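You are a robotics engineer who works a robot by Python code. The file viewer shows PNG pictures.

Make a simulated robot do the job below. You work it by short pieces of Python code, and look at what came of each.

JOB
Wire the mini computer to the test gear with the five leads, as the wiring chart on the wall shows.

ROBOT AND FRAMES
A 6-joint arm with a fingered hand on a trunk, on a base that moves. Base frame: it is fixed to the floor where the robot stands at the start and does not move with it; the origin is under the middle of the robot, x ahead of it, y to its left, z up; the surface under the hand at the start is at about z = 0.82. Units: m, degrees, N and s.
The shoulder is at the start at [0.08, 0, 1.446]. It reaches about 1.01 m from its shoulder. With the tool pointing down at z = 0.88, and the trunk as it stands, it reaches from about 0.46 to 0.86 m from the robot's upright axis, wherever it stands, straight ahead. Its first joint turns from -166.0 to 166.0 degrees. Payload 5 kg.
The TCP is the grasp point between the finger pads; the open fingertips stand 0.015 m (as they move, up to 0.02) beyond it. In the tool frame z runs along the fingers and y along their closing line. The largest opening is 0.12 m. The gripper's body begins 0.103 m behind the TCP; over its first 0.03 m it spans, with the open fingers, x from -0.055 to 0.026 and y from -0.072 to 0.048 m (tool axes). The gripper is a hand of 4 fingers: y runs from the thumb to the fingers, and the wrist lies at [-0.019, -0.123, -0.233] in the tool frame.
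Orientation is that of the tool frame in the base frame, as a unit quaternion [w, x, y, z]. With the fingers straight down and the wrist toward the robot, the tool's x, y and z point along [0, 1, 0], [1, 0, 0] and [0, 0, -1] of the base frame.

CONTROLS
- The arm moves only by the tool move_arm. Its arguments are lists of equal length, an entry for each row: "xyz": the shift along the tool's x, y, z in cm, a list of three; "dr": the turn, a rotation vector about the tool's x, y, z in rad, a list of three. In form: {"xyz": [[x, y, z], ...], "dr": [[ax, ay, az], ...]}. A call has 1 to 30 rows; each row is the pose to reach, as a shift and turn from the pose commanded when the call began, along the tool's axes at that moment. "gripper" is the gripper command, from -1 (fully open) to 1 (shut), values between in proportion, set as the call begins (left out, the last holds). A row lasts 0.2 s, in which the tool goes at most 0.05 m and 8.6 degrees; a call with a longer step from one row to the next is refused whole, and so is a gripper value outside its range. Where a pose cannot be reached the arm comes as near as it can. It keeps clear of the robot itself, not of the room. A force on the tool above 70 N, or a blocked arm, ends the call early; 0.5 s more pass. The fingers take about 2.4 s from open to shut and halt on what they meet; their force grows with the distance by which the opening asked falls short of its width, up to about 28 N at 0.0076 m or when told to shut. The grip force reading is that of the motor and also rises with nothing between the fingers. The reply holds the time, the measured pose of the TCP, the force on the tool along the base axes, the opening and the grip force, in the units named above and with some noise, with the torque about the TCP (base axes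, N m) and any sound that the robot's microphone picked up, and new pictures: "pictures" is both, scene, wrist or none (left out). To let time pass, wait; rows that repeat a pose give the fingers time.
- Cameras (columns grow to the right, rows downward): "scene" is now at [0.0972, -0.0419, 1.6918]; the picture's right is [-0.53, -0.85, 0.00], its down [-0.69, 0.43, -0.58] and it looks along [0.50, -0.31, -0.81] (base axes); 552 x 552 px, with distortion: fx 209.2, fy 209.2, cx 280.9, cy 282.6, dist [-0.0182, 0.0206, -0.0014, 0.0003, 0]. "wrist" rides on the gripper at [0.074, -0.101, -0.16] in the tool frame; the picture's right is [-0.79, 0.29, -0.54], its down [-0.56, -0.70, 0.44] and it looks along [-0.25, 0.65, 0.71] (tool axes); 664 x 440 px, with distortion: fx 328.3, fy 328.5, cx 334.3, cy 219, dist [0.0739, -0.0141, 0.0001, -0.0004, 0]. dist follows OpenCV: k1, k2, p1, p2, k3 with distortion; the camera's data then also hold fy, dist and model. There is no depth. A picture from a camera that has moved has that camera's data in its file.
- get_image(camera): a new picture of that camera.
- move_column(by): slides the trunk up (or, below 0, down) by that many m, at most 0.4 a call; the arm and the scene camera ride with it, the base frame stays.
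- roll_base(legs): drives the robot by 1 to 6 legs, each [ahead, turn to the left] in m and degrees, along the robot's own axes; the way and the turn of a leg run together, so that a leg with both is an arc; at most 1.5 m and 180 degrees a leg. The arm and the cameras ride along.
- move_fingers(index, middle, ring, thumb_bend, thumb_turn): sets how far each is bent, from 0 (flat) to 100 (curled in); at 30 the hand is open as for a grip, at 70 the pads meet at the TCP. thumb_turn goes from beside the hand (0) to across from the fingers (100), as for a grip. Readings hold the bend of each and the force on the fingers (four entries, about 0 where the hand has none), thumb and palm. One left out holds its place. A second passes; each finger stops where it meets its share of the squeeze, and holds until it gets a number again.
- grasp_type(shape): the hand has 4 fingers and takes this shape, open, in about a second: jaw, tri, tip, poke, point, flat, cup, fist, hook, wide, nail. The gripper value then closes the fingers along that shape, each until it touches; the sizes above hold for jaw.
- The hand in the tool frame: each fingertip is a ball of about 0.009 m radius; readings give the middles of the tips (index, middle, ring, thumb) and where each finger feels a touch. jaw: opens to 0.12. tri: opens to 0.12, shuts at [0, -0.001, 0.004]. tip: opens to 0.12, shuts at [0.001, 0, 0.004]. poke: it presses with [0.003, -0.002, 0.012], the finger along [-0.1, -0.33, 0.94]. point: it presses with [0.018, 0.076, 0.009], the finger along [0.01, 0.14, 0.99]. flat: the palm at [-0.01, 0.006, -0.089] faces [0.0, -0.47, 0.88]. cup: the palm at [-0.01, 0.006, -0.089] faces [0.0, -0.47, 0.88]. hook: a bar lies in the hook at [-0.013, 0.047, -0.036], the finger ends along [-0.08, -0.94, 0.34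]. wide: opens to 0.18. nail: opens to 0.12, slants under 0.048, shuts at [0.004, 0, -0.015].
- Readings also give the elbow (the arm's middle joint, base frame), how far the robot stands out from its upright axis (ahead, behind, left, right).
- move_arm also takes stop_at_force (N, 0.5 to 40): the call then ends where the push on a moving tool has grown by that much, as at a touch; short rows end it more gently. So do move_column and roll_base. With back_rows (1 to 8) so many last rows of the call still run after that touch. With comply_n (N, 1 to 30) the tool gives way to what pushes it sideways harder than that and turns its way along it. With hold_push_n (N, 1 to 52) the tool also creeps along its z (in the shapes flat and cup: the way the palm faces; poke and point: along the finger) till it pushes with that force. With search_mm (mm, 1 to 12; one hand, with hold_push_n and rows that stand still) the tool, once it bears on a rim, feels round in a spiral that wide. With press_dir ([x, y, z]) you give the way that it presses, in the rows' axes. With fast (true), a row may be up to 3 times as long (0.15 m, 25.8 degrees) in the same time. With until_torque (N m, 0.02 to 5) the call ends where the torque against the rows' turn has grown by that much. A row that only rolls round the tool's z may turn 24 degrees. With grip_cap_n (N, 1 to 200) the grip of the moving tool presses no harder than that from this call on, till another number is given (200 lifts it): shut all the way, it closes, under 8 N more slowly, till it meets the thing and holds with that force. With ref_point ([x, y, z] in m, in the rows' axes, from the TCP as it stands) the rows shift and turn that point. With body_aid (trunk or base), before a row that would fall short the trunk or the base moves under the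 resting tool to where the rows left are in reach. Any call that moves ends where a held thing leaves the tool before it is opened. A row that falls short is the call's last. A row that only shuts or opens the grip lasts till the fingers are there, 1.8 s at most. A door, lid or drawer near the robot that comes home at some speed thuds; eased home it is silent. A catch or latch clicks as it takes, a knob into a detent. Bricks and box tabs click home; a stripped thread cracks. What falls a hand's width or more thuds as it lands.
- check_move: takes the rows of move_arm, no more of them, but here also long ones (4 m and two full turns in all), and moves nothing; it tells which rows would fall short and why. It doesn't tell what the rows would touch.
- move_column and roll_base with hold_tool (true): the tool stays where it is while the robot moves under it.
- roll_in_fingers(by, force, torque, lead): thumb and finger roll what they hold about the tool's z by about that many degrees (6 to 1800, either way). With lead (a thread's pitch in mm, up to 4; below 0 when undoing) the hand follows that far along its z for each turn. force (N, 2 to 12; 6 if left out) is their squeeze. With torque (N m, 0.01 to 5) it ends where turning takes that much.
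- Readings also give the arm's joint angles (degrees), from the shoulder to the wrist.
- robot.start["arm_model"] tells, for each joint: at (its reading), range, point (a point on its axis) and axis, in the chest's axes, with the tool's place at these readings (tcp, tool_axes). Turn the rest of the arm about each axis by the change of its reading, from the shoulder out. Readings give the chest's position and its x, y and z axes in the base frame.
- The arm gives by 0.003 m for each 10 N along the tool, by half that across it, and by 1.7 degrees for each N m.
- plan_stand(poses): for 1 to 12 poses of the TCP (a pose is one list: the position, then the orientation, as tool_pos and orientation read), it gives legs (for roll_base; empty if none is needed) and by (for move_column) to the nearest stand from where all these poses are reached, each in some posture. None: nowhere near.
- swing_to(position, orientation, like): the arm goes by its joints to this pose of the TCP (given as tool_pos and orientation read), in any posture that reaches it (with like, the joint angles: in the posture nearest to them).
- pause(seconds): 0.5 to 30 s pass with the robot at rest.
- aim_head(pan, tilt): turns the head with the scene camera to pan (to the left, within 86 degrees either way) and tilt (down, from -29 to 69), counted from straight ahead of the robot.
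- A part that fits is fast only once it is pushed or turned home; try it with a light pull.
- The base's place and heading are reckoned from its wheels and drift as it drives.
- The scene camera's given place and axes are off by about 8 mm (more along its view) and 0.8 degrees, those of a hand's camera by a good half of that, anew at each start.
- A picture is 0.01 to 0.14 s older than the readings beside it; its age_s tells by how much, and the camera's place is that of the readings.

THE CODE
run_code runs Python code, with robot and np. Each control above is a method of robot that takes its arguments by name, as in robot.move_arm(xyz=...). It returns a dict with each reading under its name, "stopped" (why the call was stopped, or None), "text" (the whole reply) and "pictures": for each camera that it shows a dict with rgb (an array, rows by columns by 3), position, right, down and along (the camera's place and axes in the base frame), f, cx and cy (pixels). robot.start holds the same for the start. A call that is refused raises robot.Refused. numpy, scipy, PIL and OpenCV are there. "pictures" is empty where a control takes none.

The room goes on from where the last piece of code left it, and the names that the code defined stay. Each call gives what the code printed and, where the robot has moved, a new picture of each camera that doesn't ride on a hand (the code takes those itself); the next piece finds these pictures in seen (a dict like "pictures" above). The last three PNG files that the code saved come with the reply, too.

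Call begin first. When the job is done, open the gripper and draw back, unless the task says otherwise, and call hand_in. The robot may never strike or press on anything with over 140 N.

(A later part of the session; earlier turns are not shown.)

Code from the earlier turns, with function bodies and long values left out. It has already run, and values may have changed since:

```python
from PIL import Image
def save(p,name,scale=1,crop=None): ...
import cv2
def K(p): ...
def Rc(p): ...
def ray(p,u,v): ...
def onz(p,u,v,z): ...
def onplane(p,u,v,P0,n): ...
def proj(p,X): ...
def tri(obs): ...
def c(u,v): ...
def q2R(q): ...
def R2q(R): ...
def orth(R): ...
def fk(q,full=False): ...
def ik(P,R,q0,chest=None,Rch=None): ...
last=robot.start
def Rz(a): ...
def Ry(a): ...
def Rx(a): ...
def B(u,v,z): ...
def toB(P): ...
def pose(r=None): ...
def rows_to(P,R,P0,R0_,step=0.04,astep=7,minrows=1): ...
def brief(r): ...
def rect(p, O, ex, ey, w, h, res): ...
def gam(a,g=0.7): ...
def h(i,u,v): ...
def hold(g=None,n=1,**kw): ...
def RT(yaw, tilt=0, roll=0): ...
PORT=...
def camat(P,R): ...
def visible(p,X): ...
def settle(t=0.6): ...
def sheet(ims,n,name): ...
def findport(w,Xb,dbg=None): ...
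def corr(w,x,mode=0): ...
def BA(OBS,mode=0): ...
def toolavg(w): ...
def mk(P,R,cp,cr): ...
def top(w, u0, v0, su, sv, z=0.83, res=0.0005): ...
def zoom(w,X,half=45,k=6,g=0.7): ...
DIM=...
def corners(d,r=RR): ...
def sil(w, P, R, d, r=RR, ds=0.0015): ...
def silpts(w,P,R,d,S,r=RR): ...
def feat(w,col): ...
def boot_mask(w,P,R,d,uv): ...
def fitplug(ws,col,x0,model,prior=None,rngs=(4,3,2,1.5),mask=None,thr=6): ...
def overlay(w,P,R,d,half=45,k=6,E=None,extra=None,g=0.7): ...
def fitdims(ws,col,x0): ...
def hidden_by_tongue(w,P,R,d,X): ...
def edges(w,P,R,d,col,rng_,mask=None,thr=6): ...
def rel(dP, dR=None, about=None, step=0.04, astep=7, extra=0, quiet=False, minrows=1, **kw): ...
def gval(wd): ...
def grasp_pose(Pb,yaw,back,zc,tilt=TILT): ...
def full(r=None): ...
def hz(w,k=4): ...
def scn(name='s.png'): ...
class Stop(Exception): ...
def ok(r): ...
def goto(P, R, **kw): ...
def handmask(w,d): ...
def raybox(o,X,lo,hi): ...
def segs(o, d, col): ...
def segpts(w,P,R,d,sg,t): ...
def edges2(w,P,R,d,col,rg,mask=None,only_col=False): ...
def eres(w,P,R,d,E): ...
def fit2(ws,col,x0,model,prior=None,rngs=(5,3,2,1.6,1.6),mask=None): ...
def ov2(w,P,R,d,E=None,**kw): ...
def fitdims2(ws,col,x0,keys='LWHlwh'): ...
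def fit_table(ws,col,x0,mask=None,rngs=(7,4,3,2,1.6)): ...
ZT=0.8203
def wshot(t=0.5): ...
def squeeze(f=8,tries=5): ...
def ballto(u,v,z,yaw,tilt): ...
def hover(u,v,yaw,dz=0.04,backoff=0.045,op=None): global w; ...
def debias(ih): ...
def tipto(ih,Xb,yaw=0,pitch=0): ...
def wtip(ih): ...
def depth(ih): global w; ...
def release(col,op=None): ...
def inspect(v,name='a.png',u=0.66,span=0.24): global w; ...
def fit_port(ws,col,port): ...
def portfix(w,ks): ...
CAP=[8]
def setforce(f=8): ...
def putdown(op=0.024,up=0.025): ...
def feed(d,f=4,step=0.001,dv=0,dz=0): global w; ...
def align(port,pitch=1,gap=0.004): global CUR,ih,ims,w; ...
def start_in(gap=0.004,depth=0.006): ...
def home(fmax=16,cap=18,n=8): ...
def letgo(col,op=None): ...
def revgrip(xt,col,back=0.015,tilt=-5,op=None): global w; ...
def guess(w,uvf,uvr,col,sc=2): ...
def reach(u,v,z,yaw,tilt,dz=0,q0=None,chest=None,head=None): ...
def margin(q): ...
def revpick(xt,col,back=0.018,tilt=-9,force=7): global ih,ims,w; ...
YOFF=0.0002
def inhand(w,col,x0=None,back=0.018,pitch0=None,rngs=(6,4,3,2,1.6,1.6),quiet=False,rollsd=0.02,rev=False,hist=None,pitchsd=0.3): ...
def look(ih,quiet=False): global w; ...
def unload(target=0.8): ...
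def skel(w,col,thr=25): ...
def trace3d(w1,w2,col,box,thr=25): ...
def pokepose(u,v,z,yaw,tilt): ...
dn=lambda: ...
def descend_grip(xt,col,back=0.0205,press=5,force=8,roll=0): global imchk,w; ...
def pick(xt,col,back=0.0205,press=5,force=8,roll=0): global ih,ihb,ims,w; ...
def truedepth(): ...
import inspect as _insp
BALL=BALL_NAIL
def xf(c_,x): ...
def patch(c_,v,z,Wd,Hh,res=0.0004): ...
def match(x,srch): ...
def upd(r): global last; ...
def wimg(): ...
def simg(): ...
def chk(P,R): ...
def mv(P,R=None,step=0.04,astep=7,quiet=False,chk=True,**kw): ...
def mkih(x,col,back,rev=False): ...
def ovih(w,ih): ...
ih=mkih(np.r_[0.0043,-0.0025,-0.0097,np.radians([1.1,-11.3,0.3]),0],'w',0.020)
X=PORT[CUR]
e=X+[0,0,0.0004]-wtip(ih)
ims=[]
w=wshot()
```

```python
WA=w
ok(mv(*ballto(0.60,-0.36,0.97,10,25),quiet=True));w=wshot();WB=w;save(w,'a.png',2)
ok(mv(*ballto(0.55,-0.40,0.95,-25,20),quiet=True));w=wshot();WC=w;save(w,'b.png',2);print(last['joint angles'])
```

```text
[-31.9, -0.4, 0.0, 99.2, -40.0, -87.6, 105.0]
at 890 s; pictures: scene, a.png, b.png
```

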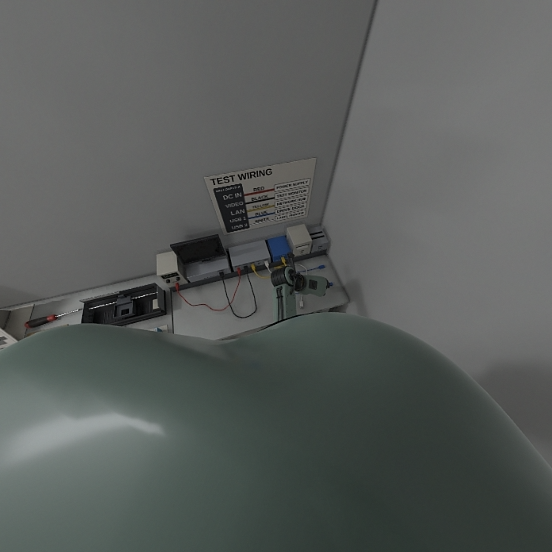

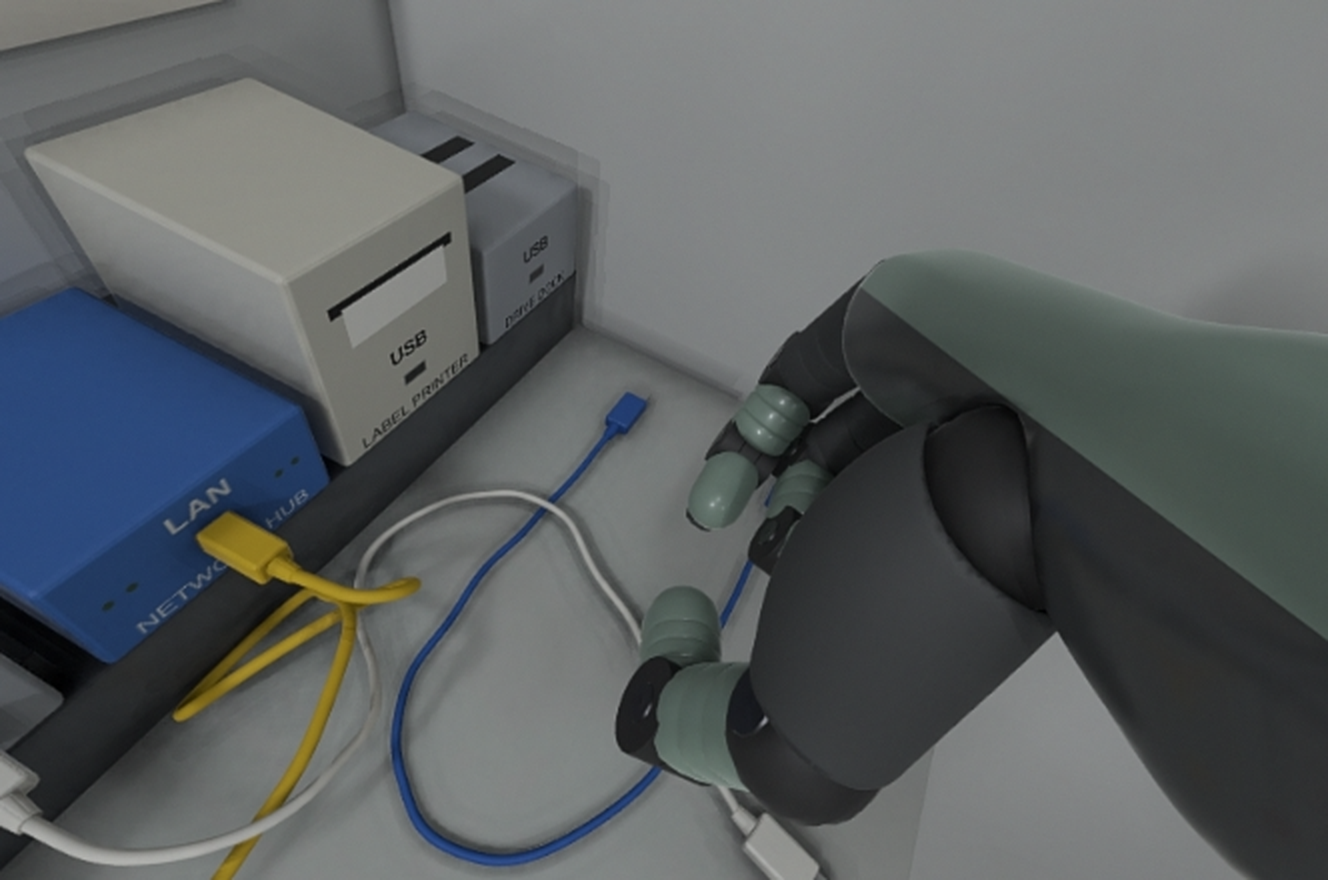

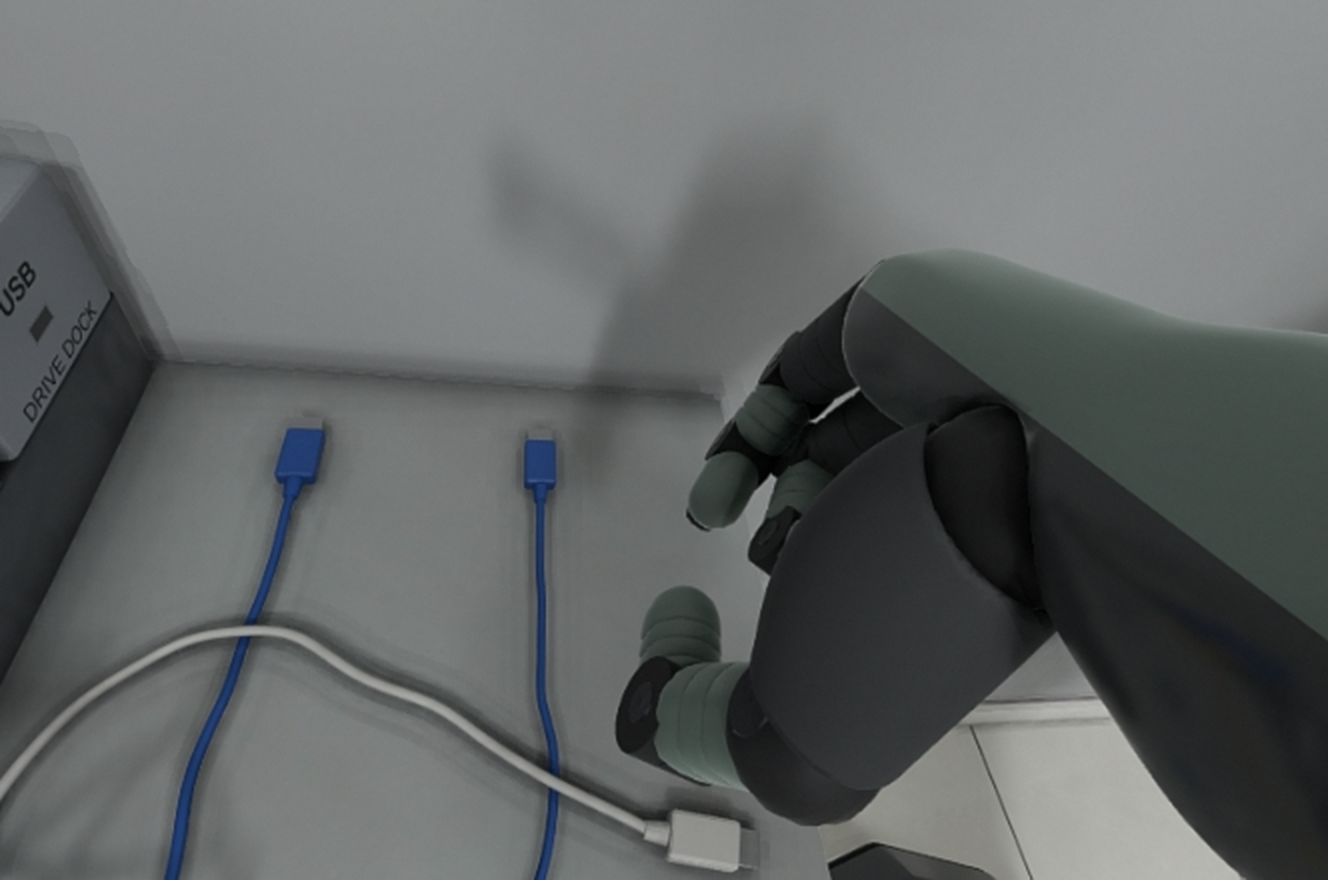

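```python
def hray(w_,u,v):
    o=toB(w_['position']);d=toB(ray(w_,u/2,v/2));return o,d
A_=[];b_=[]
for w_,px in ((WA,(608,10)),(WA,(607,50)),(WB,(390,10)),(WB,(403,90))):
    o,d=hray(w_,*px);n=np.array([-d[1],d[0]]);n/=np.linalg.norm(n);A_.append(n);b_.append(n@o[:2])
    print('at u=.89',(o+d*(0.89-o[0])/d[0]).round(3))
print('corner',np.linalg.lstsq(np.array(A_),np.array(b_),rcond=None)[0])
print('floor/skirting',toB(onz(WC,1040/2,724/2,0)),'table edge',toB(onz(WC,400/2,376/2,ZT)),toB(onz(WC,720/2,396/2,ZT)),toB(onz(WC,825/2,860/2,ZT)))
print('dock right edge',toB(onplane(WC,110/2,294/2,B(0.7626,0,0),B(1,0,0))),toB(onplane(WC,40/2,165/2,B(0.7626,0,0),B(1,0,0))),portfix(WC,['dock']),portfix(WB,['prn','dock']))
xF,i1=fit_table([WC,WB],'b',guess(WC,(305,432),(295,480),'b'))
xN,i2=fit_table([WC],'b',guess(WC,(540,442),(540,485),'b'))
xB,i3=fit_table([WC],'w',guess(WC,(738,845),(672,835),'w'),mask=handmask(WC,None))
sheet([i1,i2,i3],3,'a.png')
```

```text
at u=.89 [ 0.89  -0.56   0.962]
at u=.89 [ 0.89  -0.563  0.94 ]
at u=.89 [ 0.89  -0.573  0.976]
at u=.89 [ 0.89  -0.573  0.935]
corner [ 0.9037 -0.5869]
floor/skirting [-0.4151 -0.5596  0.    ] table edge [ 0.6581 -0.5759  0.8203] [ 0.4712 -0.5778  0.8203] [ 0.4728 -0.3327  0.8203]
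dock right edge [ 0.7626 -0.5604  0.8746] [ 0.7626 -0.5599  0.9326] {'dock': array([-0.6,  1.6])} {'prn': array([-1.3,  0.9]), 'dock': array([-2.8,  0.7])}
table fit b [ 0.6946 -0.5313] -89.1 pitch -0.4 (159, 1.43)
table fit b [ 0.5843 -0.531 ] -90.5 pitch -0.3 (71, 0.71)
table fit w [ 0.5095 -0.34  ] 166.1 pitch 0.1 (108, 1.38)
at 890 s; pictures: a.png
```

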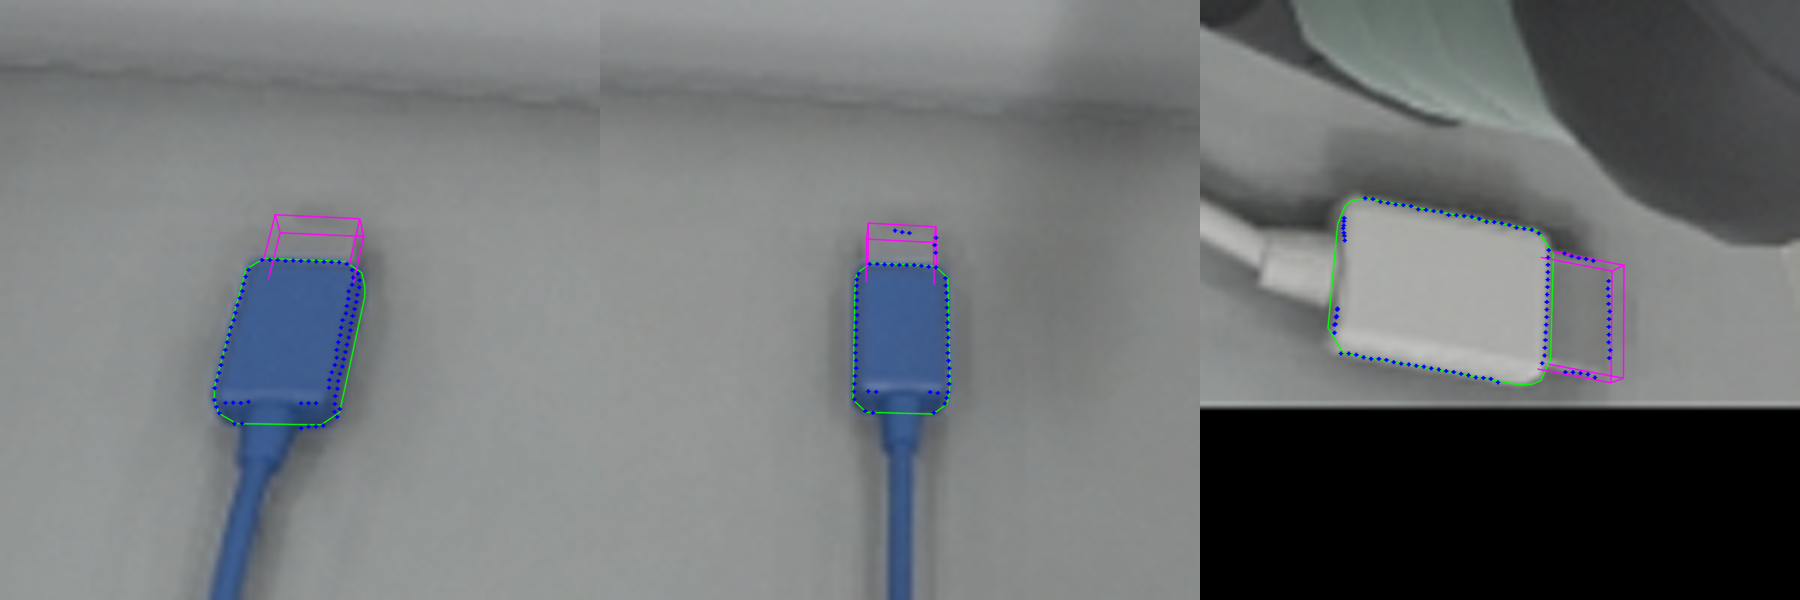

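```python
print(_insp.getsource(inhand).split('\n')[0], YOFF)
ok(mv(*ballto(0.64,-0.44,0.93,0,11),quiet=True,gripper=gval(0.012)))
ok(mv(*ballto(0.70,-0.485,0.905,0,11),quiet=True,stop_at_force=3));w=wshot();full();print(toB(w['P']+w['R']@BALL),last['joint angles'])
save(w,'a.png',2)
for i in range(8):
    r=rel(B(0,-0.005,0),step=0.001,stop_at_force=1.2,quiet=True);w=wshot()
    print(toB(w['P']+w['R']@BALL),toB(last['mean force']).round(1),last['finger forces'],last.get('touch'),r['stopped'])
    if r['stopped'] or abs(toB(last['mean force'])[1])>1.0: break
save(w,'b.png',2)
ok(rel(B(0,0.02,0),step=0.005,quiet=True))
```

```text
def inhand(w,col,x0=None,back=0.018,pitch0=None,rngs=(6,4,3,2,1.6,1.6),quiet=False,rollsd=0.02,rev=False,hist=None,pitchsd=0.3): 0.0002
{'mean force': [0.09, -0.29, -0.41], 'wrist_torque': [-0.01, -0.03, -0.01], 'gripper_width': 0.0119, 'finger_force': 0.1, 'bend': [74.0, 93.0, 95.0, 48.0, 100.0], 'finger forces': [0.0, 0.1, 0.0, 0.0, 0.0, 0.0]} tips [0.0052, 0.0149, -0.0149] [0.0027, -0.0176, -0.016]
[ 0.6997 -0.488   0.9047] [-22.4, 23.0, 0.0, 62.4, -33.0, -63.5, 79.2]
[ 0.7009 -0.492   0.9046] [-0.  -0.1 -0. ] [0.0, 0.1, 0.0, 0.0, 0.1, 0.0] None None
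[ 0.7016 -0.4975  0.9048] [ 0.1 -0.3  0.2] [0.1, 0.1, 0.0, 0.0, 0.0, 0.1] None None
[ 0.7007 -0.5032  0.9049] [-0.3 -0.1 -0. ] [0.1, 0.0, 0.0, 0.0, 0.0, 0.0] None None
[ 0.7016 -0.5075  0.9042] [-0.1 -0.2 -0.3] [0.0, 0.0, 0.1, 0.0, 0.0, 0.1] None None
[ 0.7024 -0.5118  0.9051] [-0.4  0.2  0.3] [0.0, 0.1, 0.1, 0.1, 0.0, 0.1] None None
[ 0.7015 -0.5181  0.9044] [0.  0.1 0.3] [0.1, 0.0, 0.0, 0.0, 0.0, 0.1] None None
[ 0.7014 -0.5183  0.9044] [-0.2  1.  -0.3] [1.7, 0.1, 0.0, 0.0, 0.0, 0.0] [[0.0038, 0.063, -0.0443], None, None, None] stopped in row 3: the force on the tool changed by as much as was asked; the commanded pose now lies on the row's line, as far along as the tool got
at 909 s; pictures: scene, a.png, b.png
```

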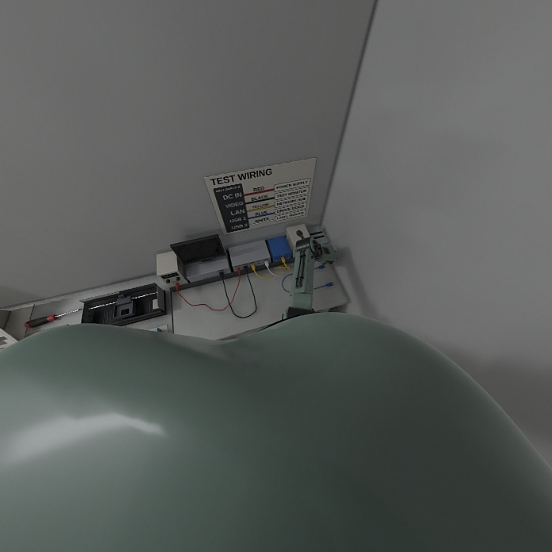

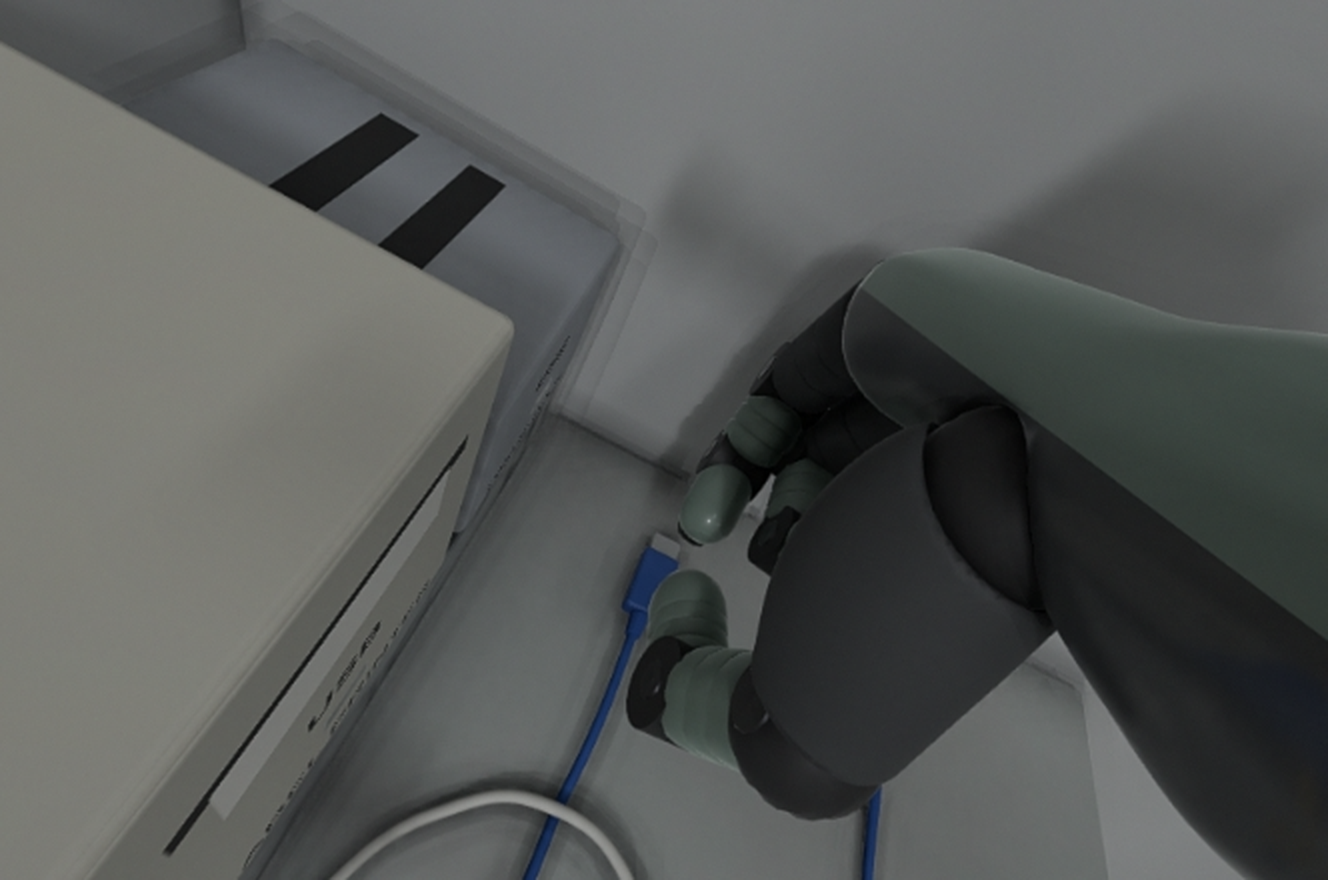

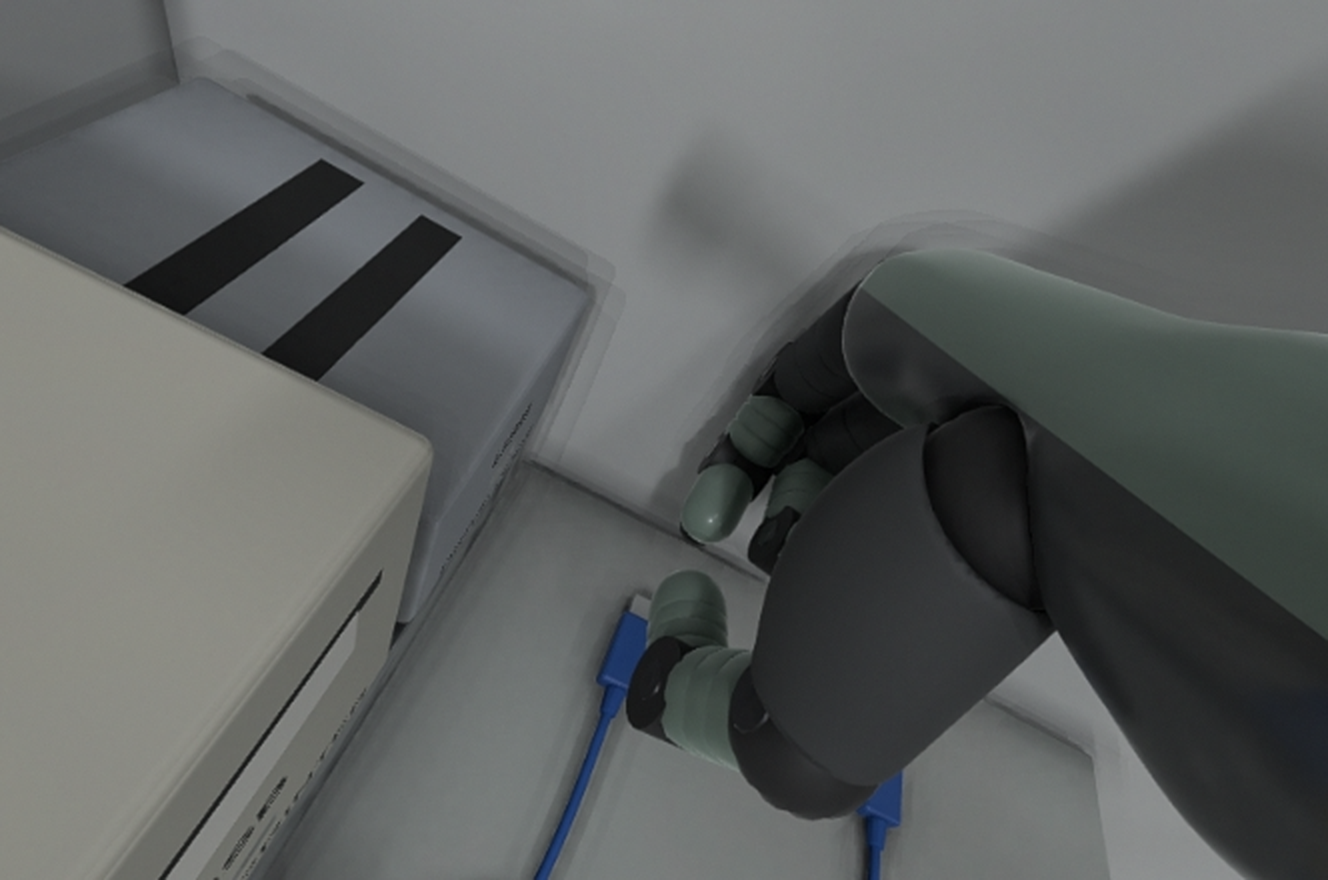

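```python
def rpick(xt,col,back=0.015,tilt=-3,force=7,press=5.5,hoverdz=0.04):
    global w,ims
    yaw=(xt[2]+270)%360-90
    def gp(x): return np.array(x[:2])-back*np.array([np.cos(np.radians(x[2])),np.sin(np.radians(x[2]))])
    g=gp(xt)
    ok(mv(*ballto(g[0],g[1],ZT+hoverdz,yaw,tilt),quiet=True,gripper=gval(DIM[col]['W']+0.012),stop_at_force=4));w=wshot()
    ok(goto(*ballto(g[0],g[1],ZT+0.017,yaw,tilt),step=0.006,stop_at_force=3,quiet=True));w=wshot()
    x2,im=fit_table(w,col,xt,mask=handmask(w,None));ims=[cv2.resize(im,(600,520))];g=gp(x2)
    d=ballto(g[0],g[1],ZT+0.017,yaw,tilt)[0]-w['P'];d[2]=0
    if np.linalg.norm(d)>0.005: raise Stop(f'plug moved {toB(d)}')
    rel(d+[0,0,-0.004],step=0.002,stop_at_force=3,quiet=True)
    rel([0,0,-0.008],step=0.001,stop_at_force=3,quiet=True)
    hold(None,5,hold_push_n=press,press_dir=dn());w=wshot();print('ball at',toB(w['P']+w['R']@BALL));full();ims.append(hz(w))
    CAP[0]=force;hold(1.0,6,grip_cap_n=force);w=wshot();full();ims.append(hz(w))
    ok(rel([0,0,0.012],step=0.004,quiet=True));settle();setforce(force);w=wshot();full();ims.append(hz(w))
    return yaw
ok(mv(*ballto(0.60,-0.40,0.93,-5,5),quiet=True))
try: yaw=rpick(xB,'w',back=0.016)
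finally: sheet(ims,2,'a.png')
```

```text
table fit w [ 0.5105 -0.3403] 165.4 pitch 0.1 (95, 0.9)
ball at [ 0.5259 -0.345   0.8306]
{'mean force': [-1.0, 0.52, 6.23], 'wrist_torque': [-0.14, 0.01, -0.03], 'gripper_width': 0.0274, 'finger_force': 0.0, 'bend': [71.0, 93.0, 95.0, 48.0, 100.0], 'finger forces': [6.3, 0.0, 0.0, 0.0, 0.0, 0.0], 'touch': [[0.008, 0.0177, -0.0058], None, None, None]} tips [0.0035, 0.0233, -0.0145] [0.0021, -0.0235, -0.0174]
{'mean force': [-1.0, -0.48, 4.47], 'wrist_torque': [-0.03, 0.01, 0.0], 'gripper_width': 0.0133, 'finger_force': 7.1, 'bend': [74.0, 100.0, 100.0, 48.0, 100.0], 'finger forces': [8.5, 0.0, 0.0, 0.1, 5.2, 0.1], 'touch': [[0.0066, 0.0108, -0.0118], None, None, [0.0026, -0.0101, -0.016]]} tips [0.0056, 0.0143, -0.0166] [0.0034, -0.0177, -0.0169]
cap 9.5 force 8.9
{'mean force': [-0.43, 0.34, -0.11], 'wrist_torque': [-0.02, 0.01, 0.01], 'gripper_width': 0.0097, 'finger_force': 9.0, 'bend': [74.0, 100.0, 100.0, 48.0, 100.0], 'finger forces': [8.0, 0.0, 0.0, 0.0, 8.0, 0.1], 'touch': [[0.0044, 0.0072, -0.0142], None, None, [0.0023, -0.0096, -0.0143]]} tips [0.0055, 0.013, -0.0147] [0.0036, -0.0174, -0.0159]
at 930 s; pictures: scene, a.png
```

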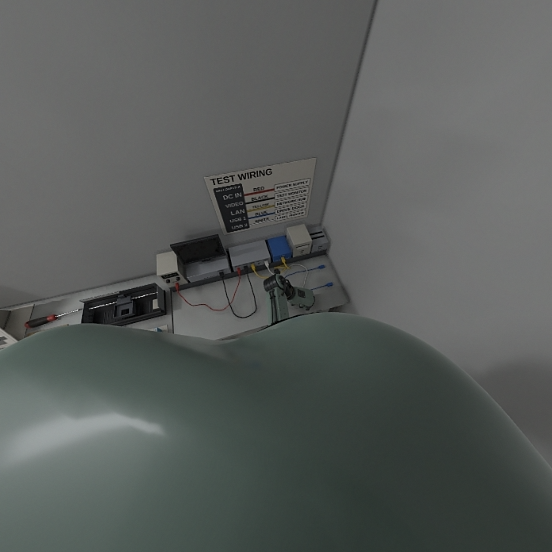

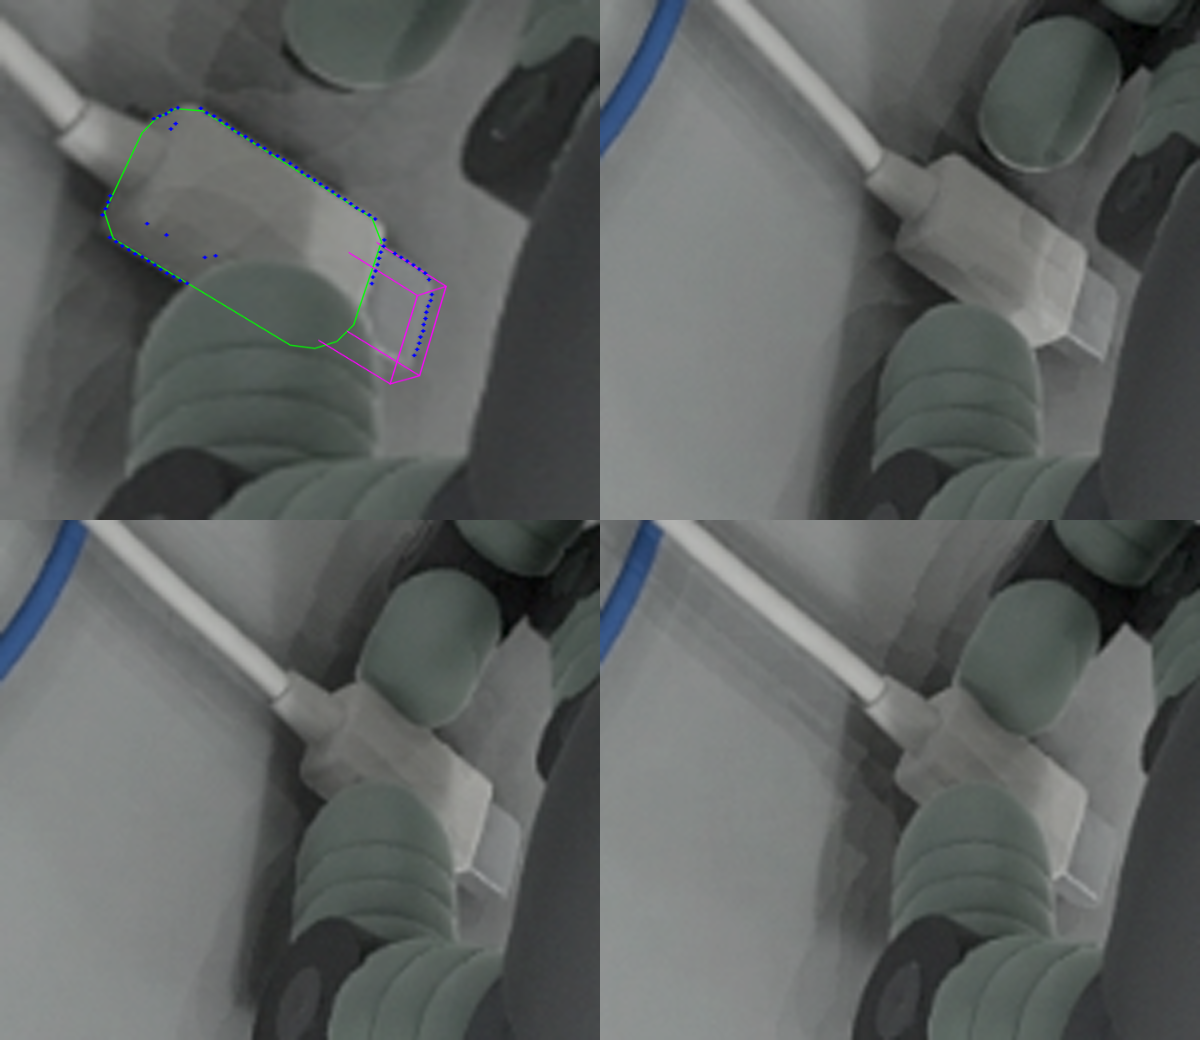

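```python
VW=-0.581
HP=[((0.004,0.054,-0.044),0.010),((0.074,-0.101,-0.16),0.035),((-0.019,-0.123,-0.233),0.075),((0.005,-0.045,-0.03),0.013),((0.008,-0.055,-0.07),0.024),((-0.045,0.04,-0.05),0.012),((-0.045,0.01,-0.05),0.012)]
HP+=[((x_,y_,z_),0.01) for x_ in (-0.05,0.019) for y_,z_ in ((0.04,-0.085),(0.035,-0.125),(-0.065,-0.11),(-0.07,-0.155))]
BOX=[((0.7626,-0.465,0.8),(0.9,-0.377,0.976)),((0.7626,-0.562,0.8),(0.9,-0.47,0.934)),((0.7626,-0.37,0.8),(0.9,0.14,0.922)),((0.82,-0.06,0.9),(0.9,0.14,1.09))]
def clear(P,R):
    best=(9,None)
    for i,(p,r_) in enumerate(HP):
        X=toB(P+R@np.array(p))
        c_=[(X[1]-VW-r_,'wall'),(0.90-X[0]-r_,'back')]+[(np.linalg.norm(np.maximum(0,np.maximum(np.array(lo)-X,X-np.array(hi))))-r_,f'box{j}') for j,(lo,hi) in enumerate(BOX)]
        m=min(c_)
        if m[0]<best[0]: best=(m[0],f'{m[1]}/{i}')
    return round(best[0]*1000),best[1]
def plan(way,dz=0):
    q=np.array(last['joint angles']);ch=np.array(last['chest position'])+[0,0,dz]
    for a in way:
        P,R=ballto(*a);q,e=ik(P,R,q,chest=ch);print(a,q.round(0),round(e,1),clear(P,R))
way=[(0.515,-0.36,0.87,-5,-3),(0.485,-0.42,0.92,25,-3),(0.47,-0.47,0.95,60,-3),(0.47,-0.48,0.93,95,-3),(0.49,-0.43,0.88,115,-3),(0.515,-0.37,0.85,132,-3)]
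plan(way)
```

```text
(0.515, -0.36, 0.87, -5, -3) [-33.  -0.   0.  90. -37. -87.  82.] 0.0 (149, 'box2/1')
(0.485, -0.42, 0.92, 25, -3) [-16.  -9.   0. 106. -24. -69.  36.] 0.0 (93, 'wall/5')
(0.47, -0.47, 0.95, 60, -3) [  6.  -6.   0. 108.  12. -67. -24.] 0.0 (38, 'wall/7')
(0.47, -0.48, 0.93, 95, -3) [ 14.   3.   0.  95.  33. -80. -67.] 0.0 (4, 'wall/2')
(0.49, -0.43, 0.88, 115, -3) [  9.   5.   0.  85.  36. -82. -84.] 0.0 (14, 'wall/2')
(0.515, -0.37, 0.85, 132, -3) [  1.   6.   0.  78.  37. -83. -95.] 0.0 (45, 'wall/2')
at 930 s; pictures: none, as the robot has not moved
```

```python
way=[(0.515,-0.36,0.87,-5,-3),(0.485,-0.42,0.92,25,-3),(0.465,-0.465,0.95,60,-3),(0.46,-0.45,0.94,95,-3)]
ims=[]
for a in way:
    ok(mv(*ballto(*a),step=0.012,astep=4,quiet=True));w=wshot();print(last['joint angles'],last['finger forces'],last['mean force']);ims.append(w['rgb'])
sheet(ims,2,'a.png');s=scn()
```

```text
[-33.3, -0.6, 0.0, 89.9, -37.2, -87.0, 82.7] [8.0, 0.0, 0.0, 0.0, 8.1, 0.0] [0.28, 0.65, -0.33]
[-15.3, -9.2, 0.0, 106.8, -23.4, -68.3, 36.2] [8.3, 0.0, 0.0, 0.0, 8.2, 0.0] [0.3, 0.02, -0.12]
[5.8, -6.7, 0.0, 109.8, 11.3, -67.9, -24.0] [8.1, 0.0, 0.0, 0.1, 8.2, 0.0] [-0.07, 0.01, -0.26]
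[13.3, -1.3, 0.0, 102.2, 32.3, -82.0, -64.7] [8.1, 0.0, 0.1, 0.0, 8.3, 0.0] [0.23, -0.1, 0.15]
at 939 s; pictures: scene, a.png, s.png
```

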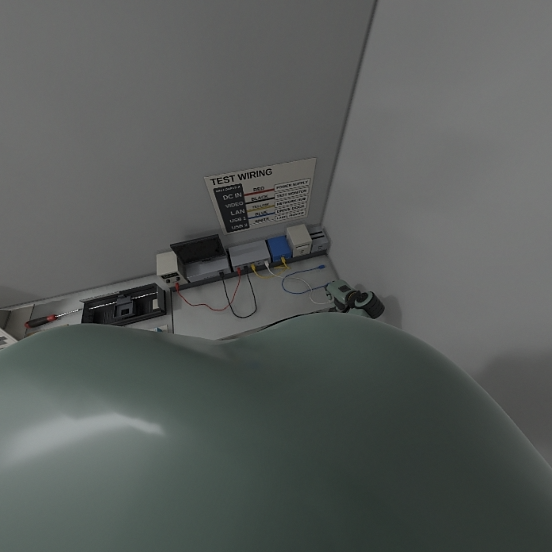

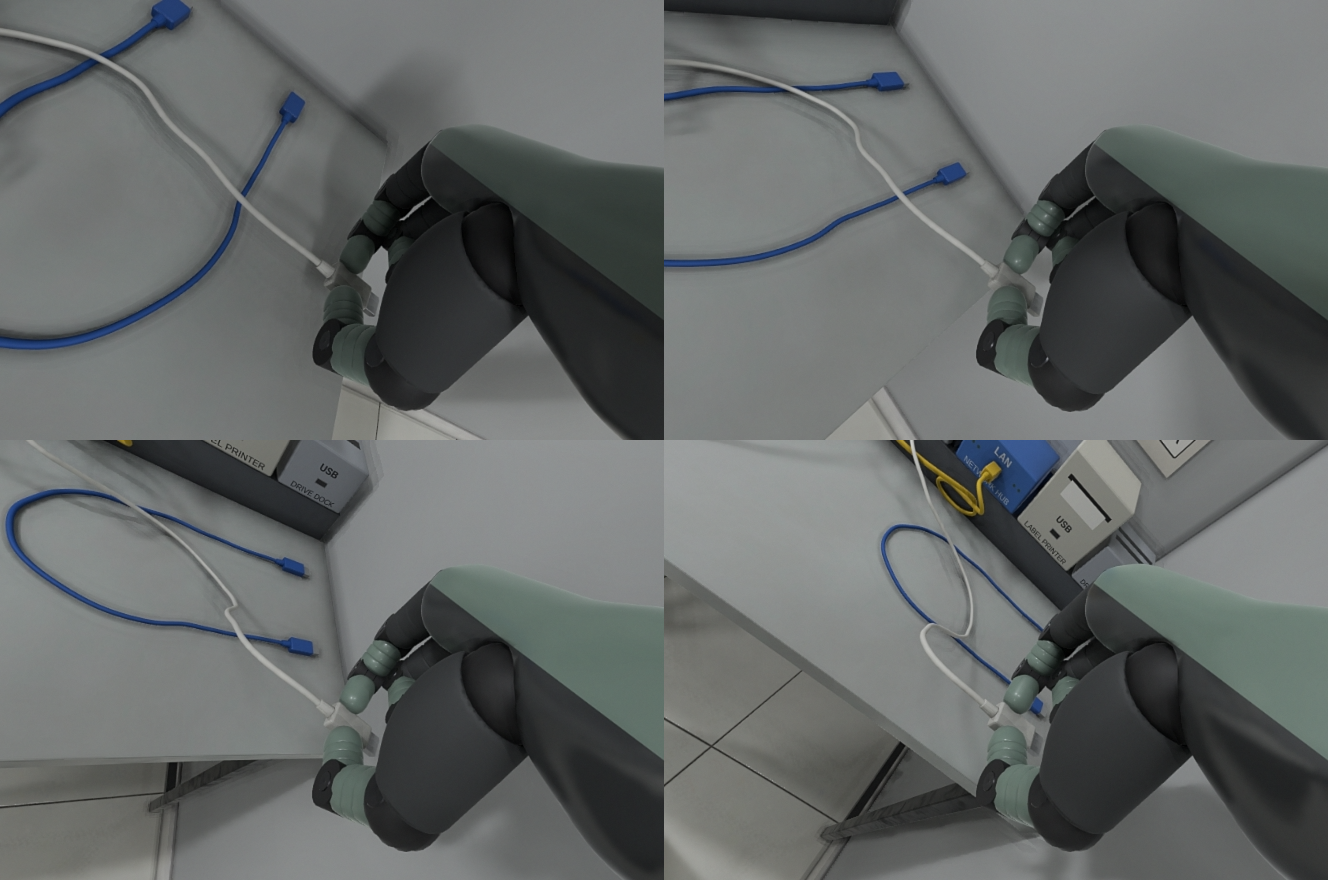

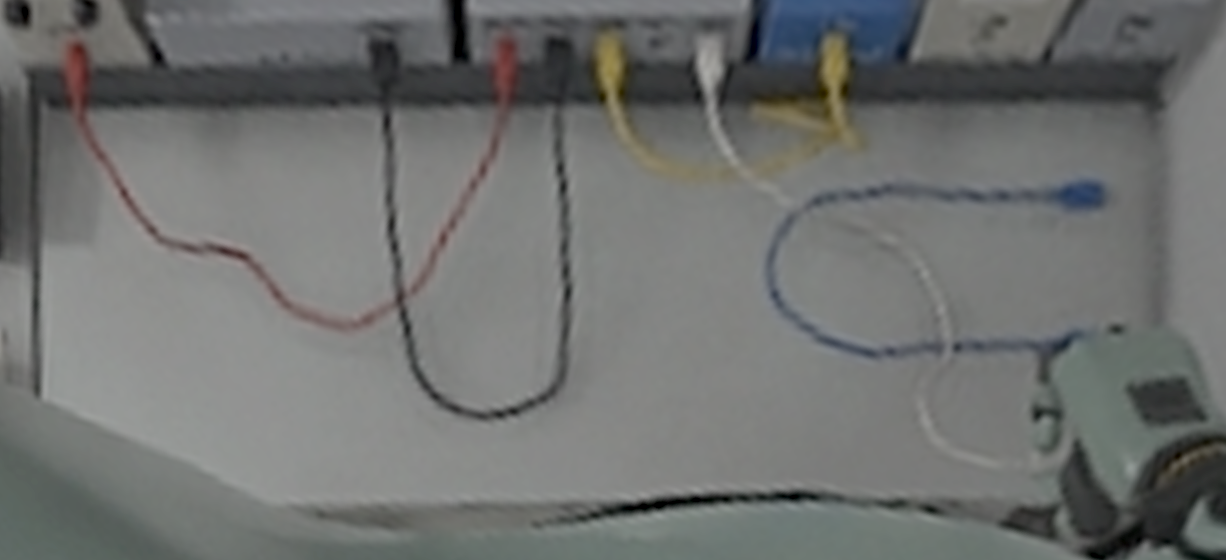

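```python
way=[(0.48,-0.40,0.96,115,-3),(0.505,-0.35,0.95,135,-3),(0.515,-0.345,0.88,145,-3)]
plan(way)
ims=[]
for a in way:
    ok(mv(*ballto(*a),step=0.012,astep=4,quiet=True));w=wshot();print(last['joint angles'],last['finger forces'],last['mean force']);ims.append(w['rgb'])
sheet(ims,2,'a.png');s=scn()
```

```text
(0.48, -0.4, 0.96, 115, -3) [  8.   1.   0. 103.  36. -92. -75.] 0.0 (44, 'wall/2')
(0.505, -0.35, 0.95, 135, -3) [  1.   3.   0.  99.  38. -98. -86.] 0.0 (61, 'wall/2')
(0.515, -0.345, 0.88, 145, -3) [  -2.    7.    0.   82.   37.  -93. -100.] 0.0 (54, 'wall/2')
[8.0, 0.6, 0.0, 103.6, 35.4, -92.4, -74.9] [8.1, 0.0, 0.0, 0.0, 8.2, 0.1] [-0.08, -0.08, -0.05]
[0.9, 3.1, 0.0, 98.8, 37.9, -98.2, -85.8] [8.9, 0.0, 0.0, 0.0, 9.0, 0.0] [-0.16, -0.13, -0.18]
[-1.7, 6.9, 0.0, 82.9, 36.5, -93.2, -99.4] [8.9, 0.0, 0.0, 0.0, 9.0, 0.1] [0.05, 0.37, -0.23]
at 946 s; pictures: scene, a.png, s.png
```

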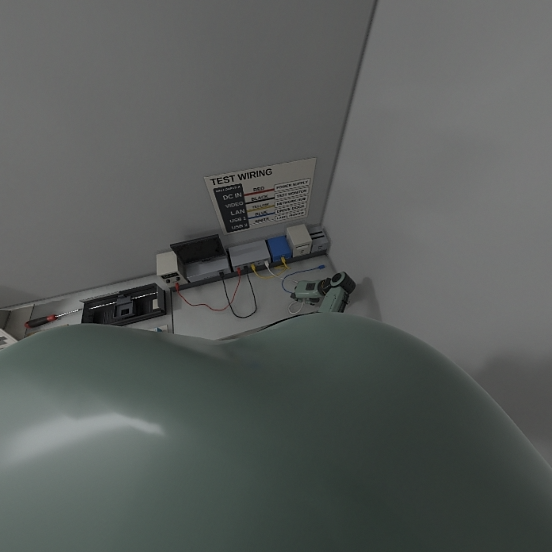

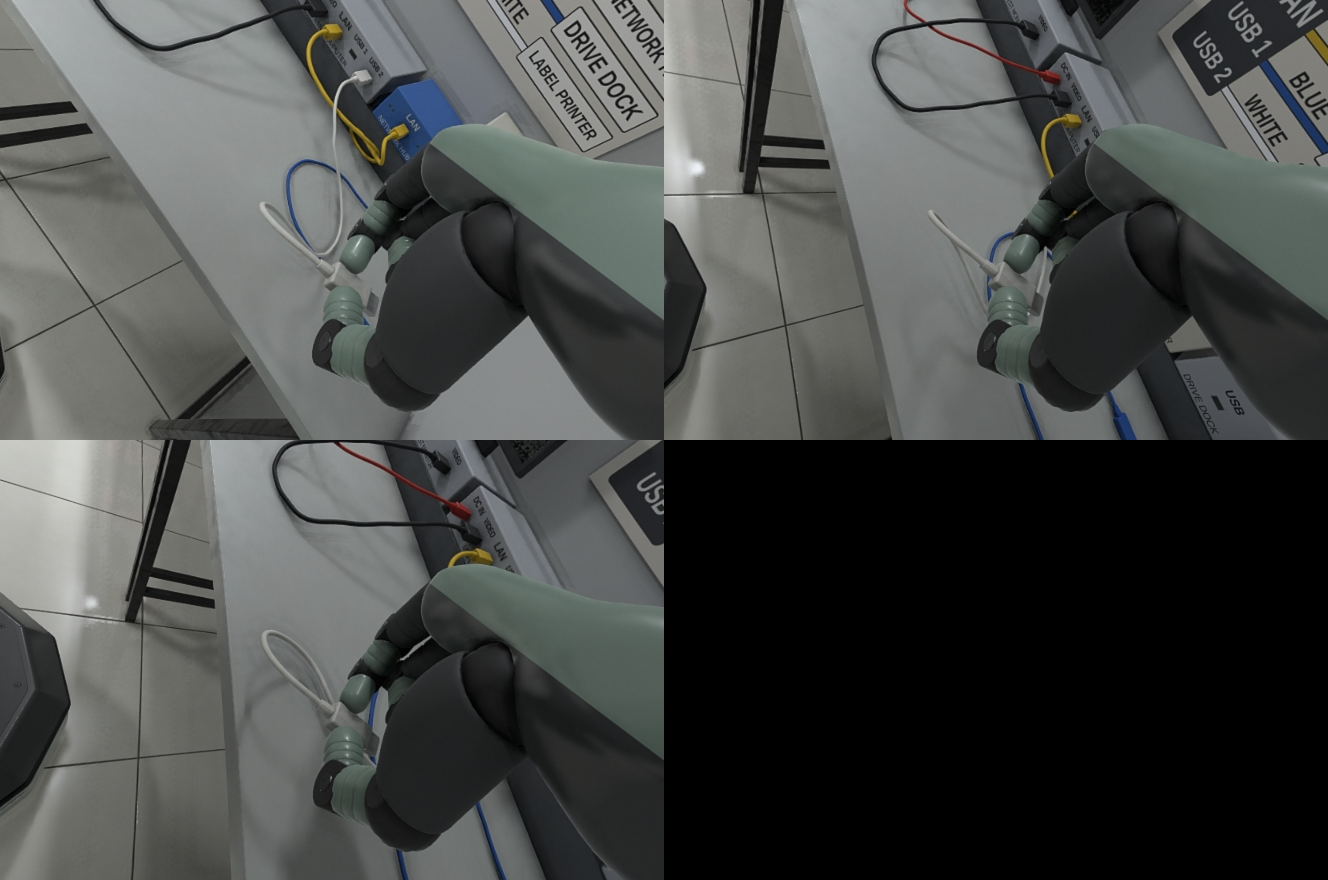

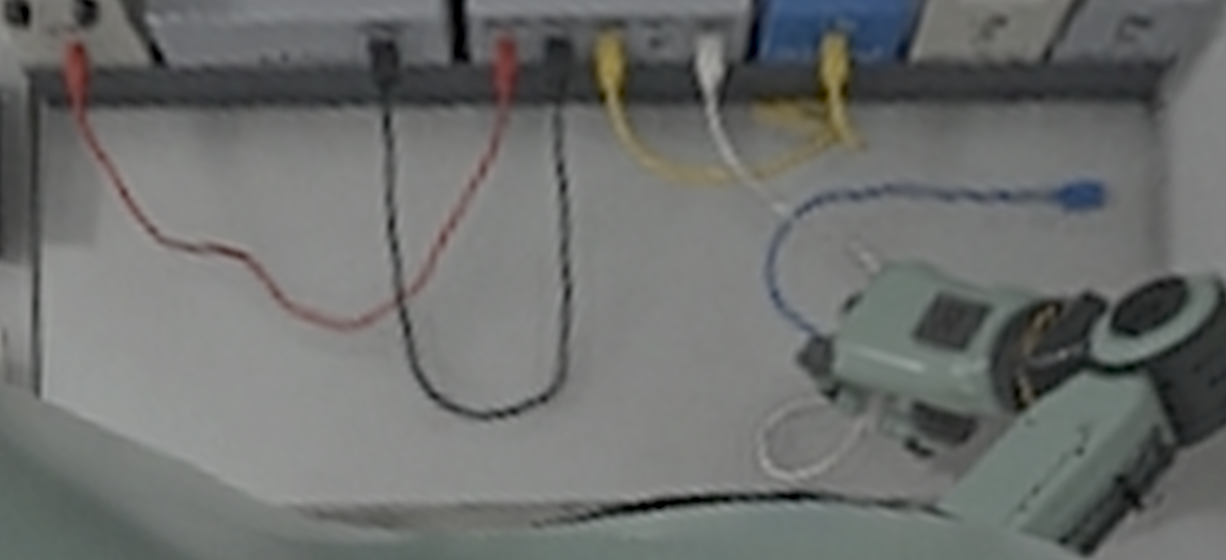

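```python
ch=np.array(last['chest position'])
for pos in ((0.52,-0.44),(0.52,-0.40),(0.56,-0.44)):
  print(pos)
  for yaw in (-60,-75,-90,-100,-110,240,230,215,200):
    out=[]
    for dz in (0,-0.05,-0.1):
        P,R=ballto(*pos,0.83,yaw,11)
        q,e=ik(P,R,[-20,20,0,60,-30 if yaw<0 else 25,-95,np.clip(60-yaw,-165,165)],chest=ch+[0,0,dz]);out.append(('x' if e>0.5 else (int(q[3]),int(q[5]),int(q[6]))))
    print('  ',yaw,out,clear(P,R))
```

```text
(0.52, -0.44)
   -60 [(58, -92, 136), (70, -101, 130), (80, -108, 125)] (100, 'box0/1')
   -75 [(47, -96, 149), (61, -106, 143), (72, -114, 138)] (82, 'box0/2')
   -90 [(33, -96, 163), (52, -108, 157), 'x'] (60, 'box0/2')
   -100 ['x', (45, -109, 166), 'x'] (47, 'wall/1')
   -110 ['x', 'x', 'x'] (32, 'wall/1')
   240 ['x', 'x', 'x'] (19, 'wall/1')
   230 ['x', (21, -102, -167), 'x'] (9, 'wall/1')
   215 ['x', 'x', 'x'] (-1, 'wall/1')
   200 ['x', 'x', 'x'] (-28, 'wall/2')
(0.52, -0.4)
   -60 [(61, -96, 139), (73, -104, 134), (82, -111, 128)] (100, 'box0/1')
   -75 [(52, -100, 152), (65, -109, 147), 'x'] (94, 'box0/2')
   -90 [(41, -101, 165), (57, -112, 160), 'x'] (66, 'box0/2')
   -100 ['x', (51, -112, 169), 'x'] (54, 'box0/2')
   -110 ['x', 'x', 'x'] (48, 'box0/2')
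   240 ['x', 'x', 'x'] (47, 'box0/2')
   230 ['x', (37, -110, -165), 'x'] (49, 'wall/1')
   215 ['x', (33, -108, -153), 'x'] (39, 'wall/1')
   200 ['x', (34, -107, -142), 'x'] (12, 'wall/2')
(0.56, -0.44)
   -60 [(46, -90, 140), (60, -99, 133), (71, -107, 128)] (60, 'box0/1')
   -75 [(29, -90, 154), (50, -103, 147), (62, -111, 142)] (47, 'box0/2')
   -90 ['x', (36, -103, 161), (52, -114, 156)] (27, 'box0/2')
   -100 ['x', (23, -99, 171), (46, -114, 166)] (20, 'box0/2')
   -110 ['x', 'x', 'x'] (16, 'box0/2')
   240 ['x', 'x', 'x'] (15, 'box0/2')
   230 ['x', 'x', (22, -107, -166)] (9, 'wall/1')
   215 ['x', 'x', 'x'] (-1, 'wall/1')
   200 ['x', 'x', 'x'] (-28, 'wall/2')
at 946 s; pictures: none, as the robot has not moved
```

```python
way=[(0.505,-0.40,0.88,128,-5),(0.52,-0.425,0.85,120,-5)]
plan(way)
ims=[]
for a in way:
    ok(mv(*ballto(*a),step=0.012,astep=4,quiet=True,stop_at_force=4));w=wshot();ims.append(w['rgb'])
r=rel([0,0,-0.025],step=0.002,stop_at_force=2,quiet=True);w=wshot();print(toB(w['P']+w['R']@BALL));full();ims.append(w['rgb'])
sheet(ims,2,'a.png');s=scn()
```

```text
(0.505, -0.4, 0.88, 128, -5) [  5.   6.   0.  84.  37. -85. -93.] 0.0 (28, 'wall/2')
(0.52, -0.425, 0.85, 120, -5) [  6.   8.   0.  76.  37. -76. -90.] 0.0 (17, 'wall/2')
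[ 0.5197 -0.4246  0.8297]
{'mean force': [0.07, -0.02, 0.69], 'wrist_torque': [0.04, 0.02, 0.01], 'gripper_width': 0.0104, 'finger_force': 8.9, 'bend': [74.0, 100.0, 100.0, 48.0, 100.0], 'finger forces': [9.1, 0.0, 0.0, 0.0, 8.6, 0.0], 'touch': [[0.005, 0.0058, -0.0125], None, None, [0.0023, -0.0104, -0.0148]]} tips [0.0049, 0.0131, -0.0152] [0.0026, -0.0171, -0.0162]
at 955 s; pictures: scene, a.png, s.png
```

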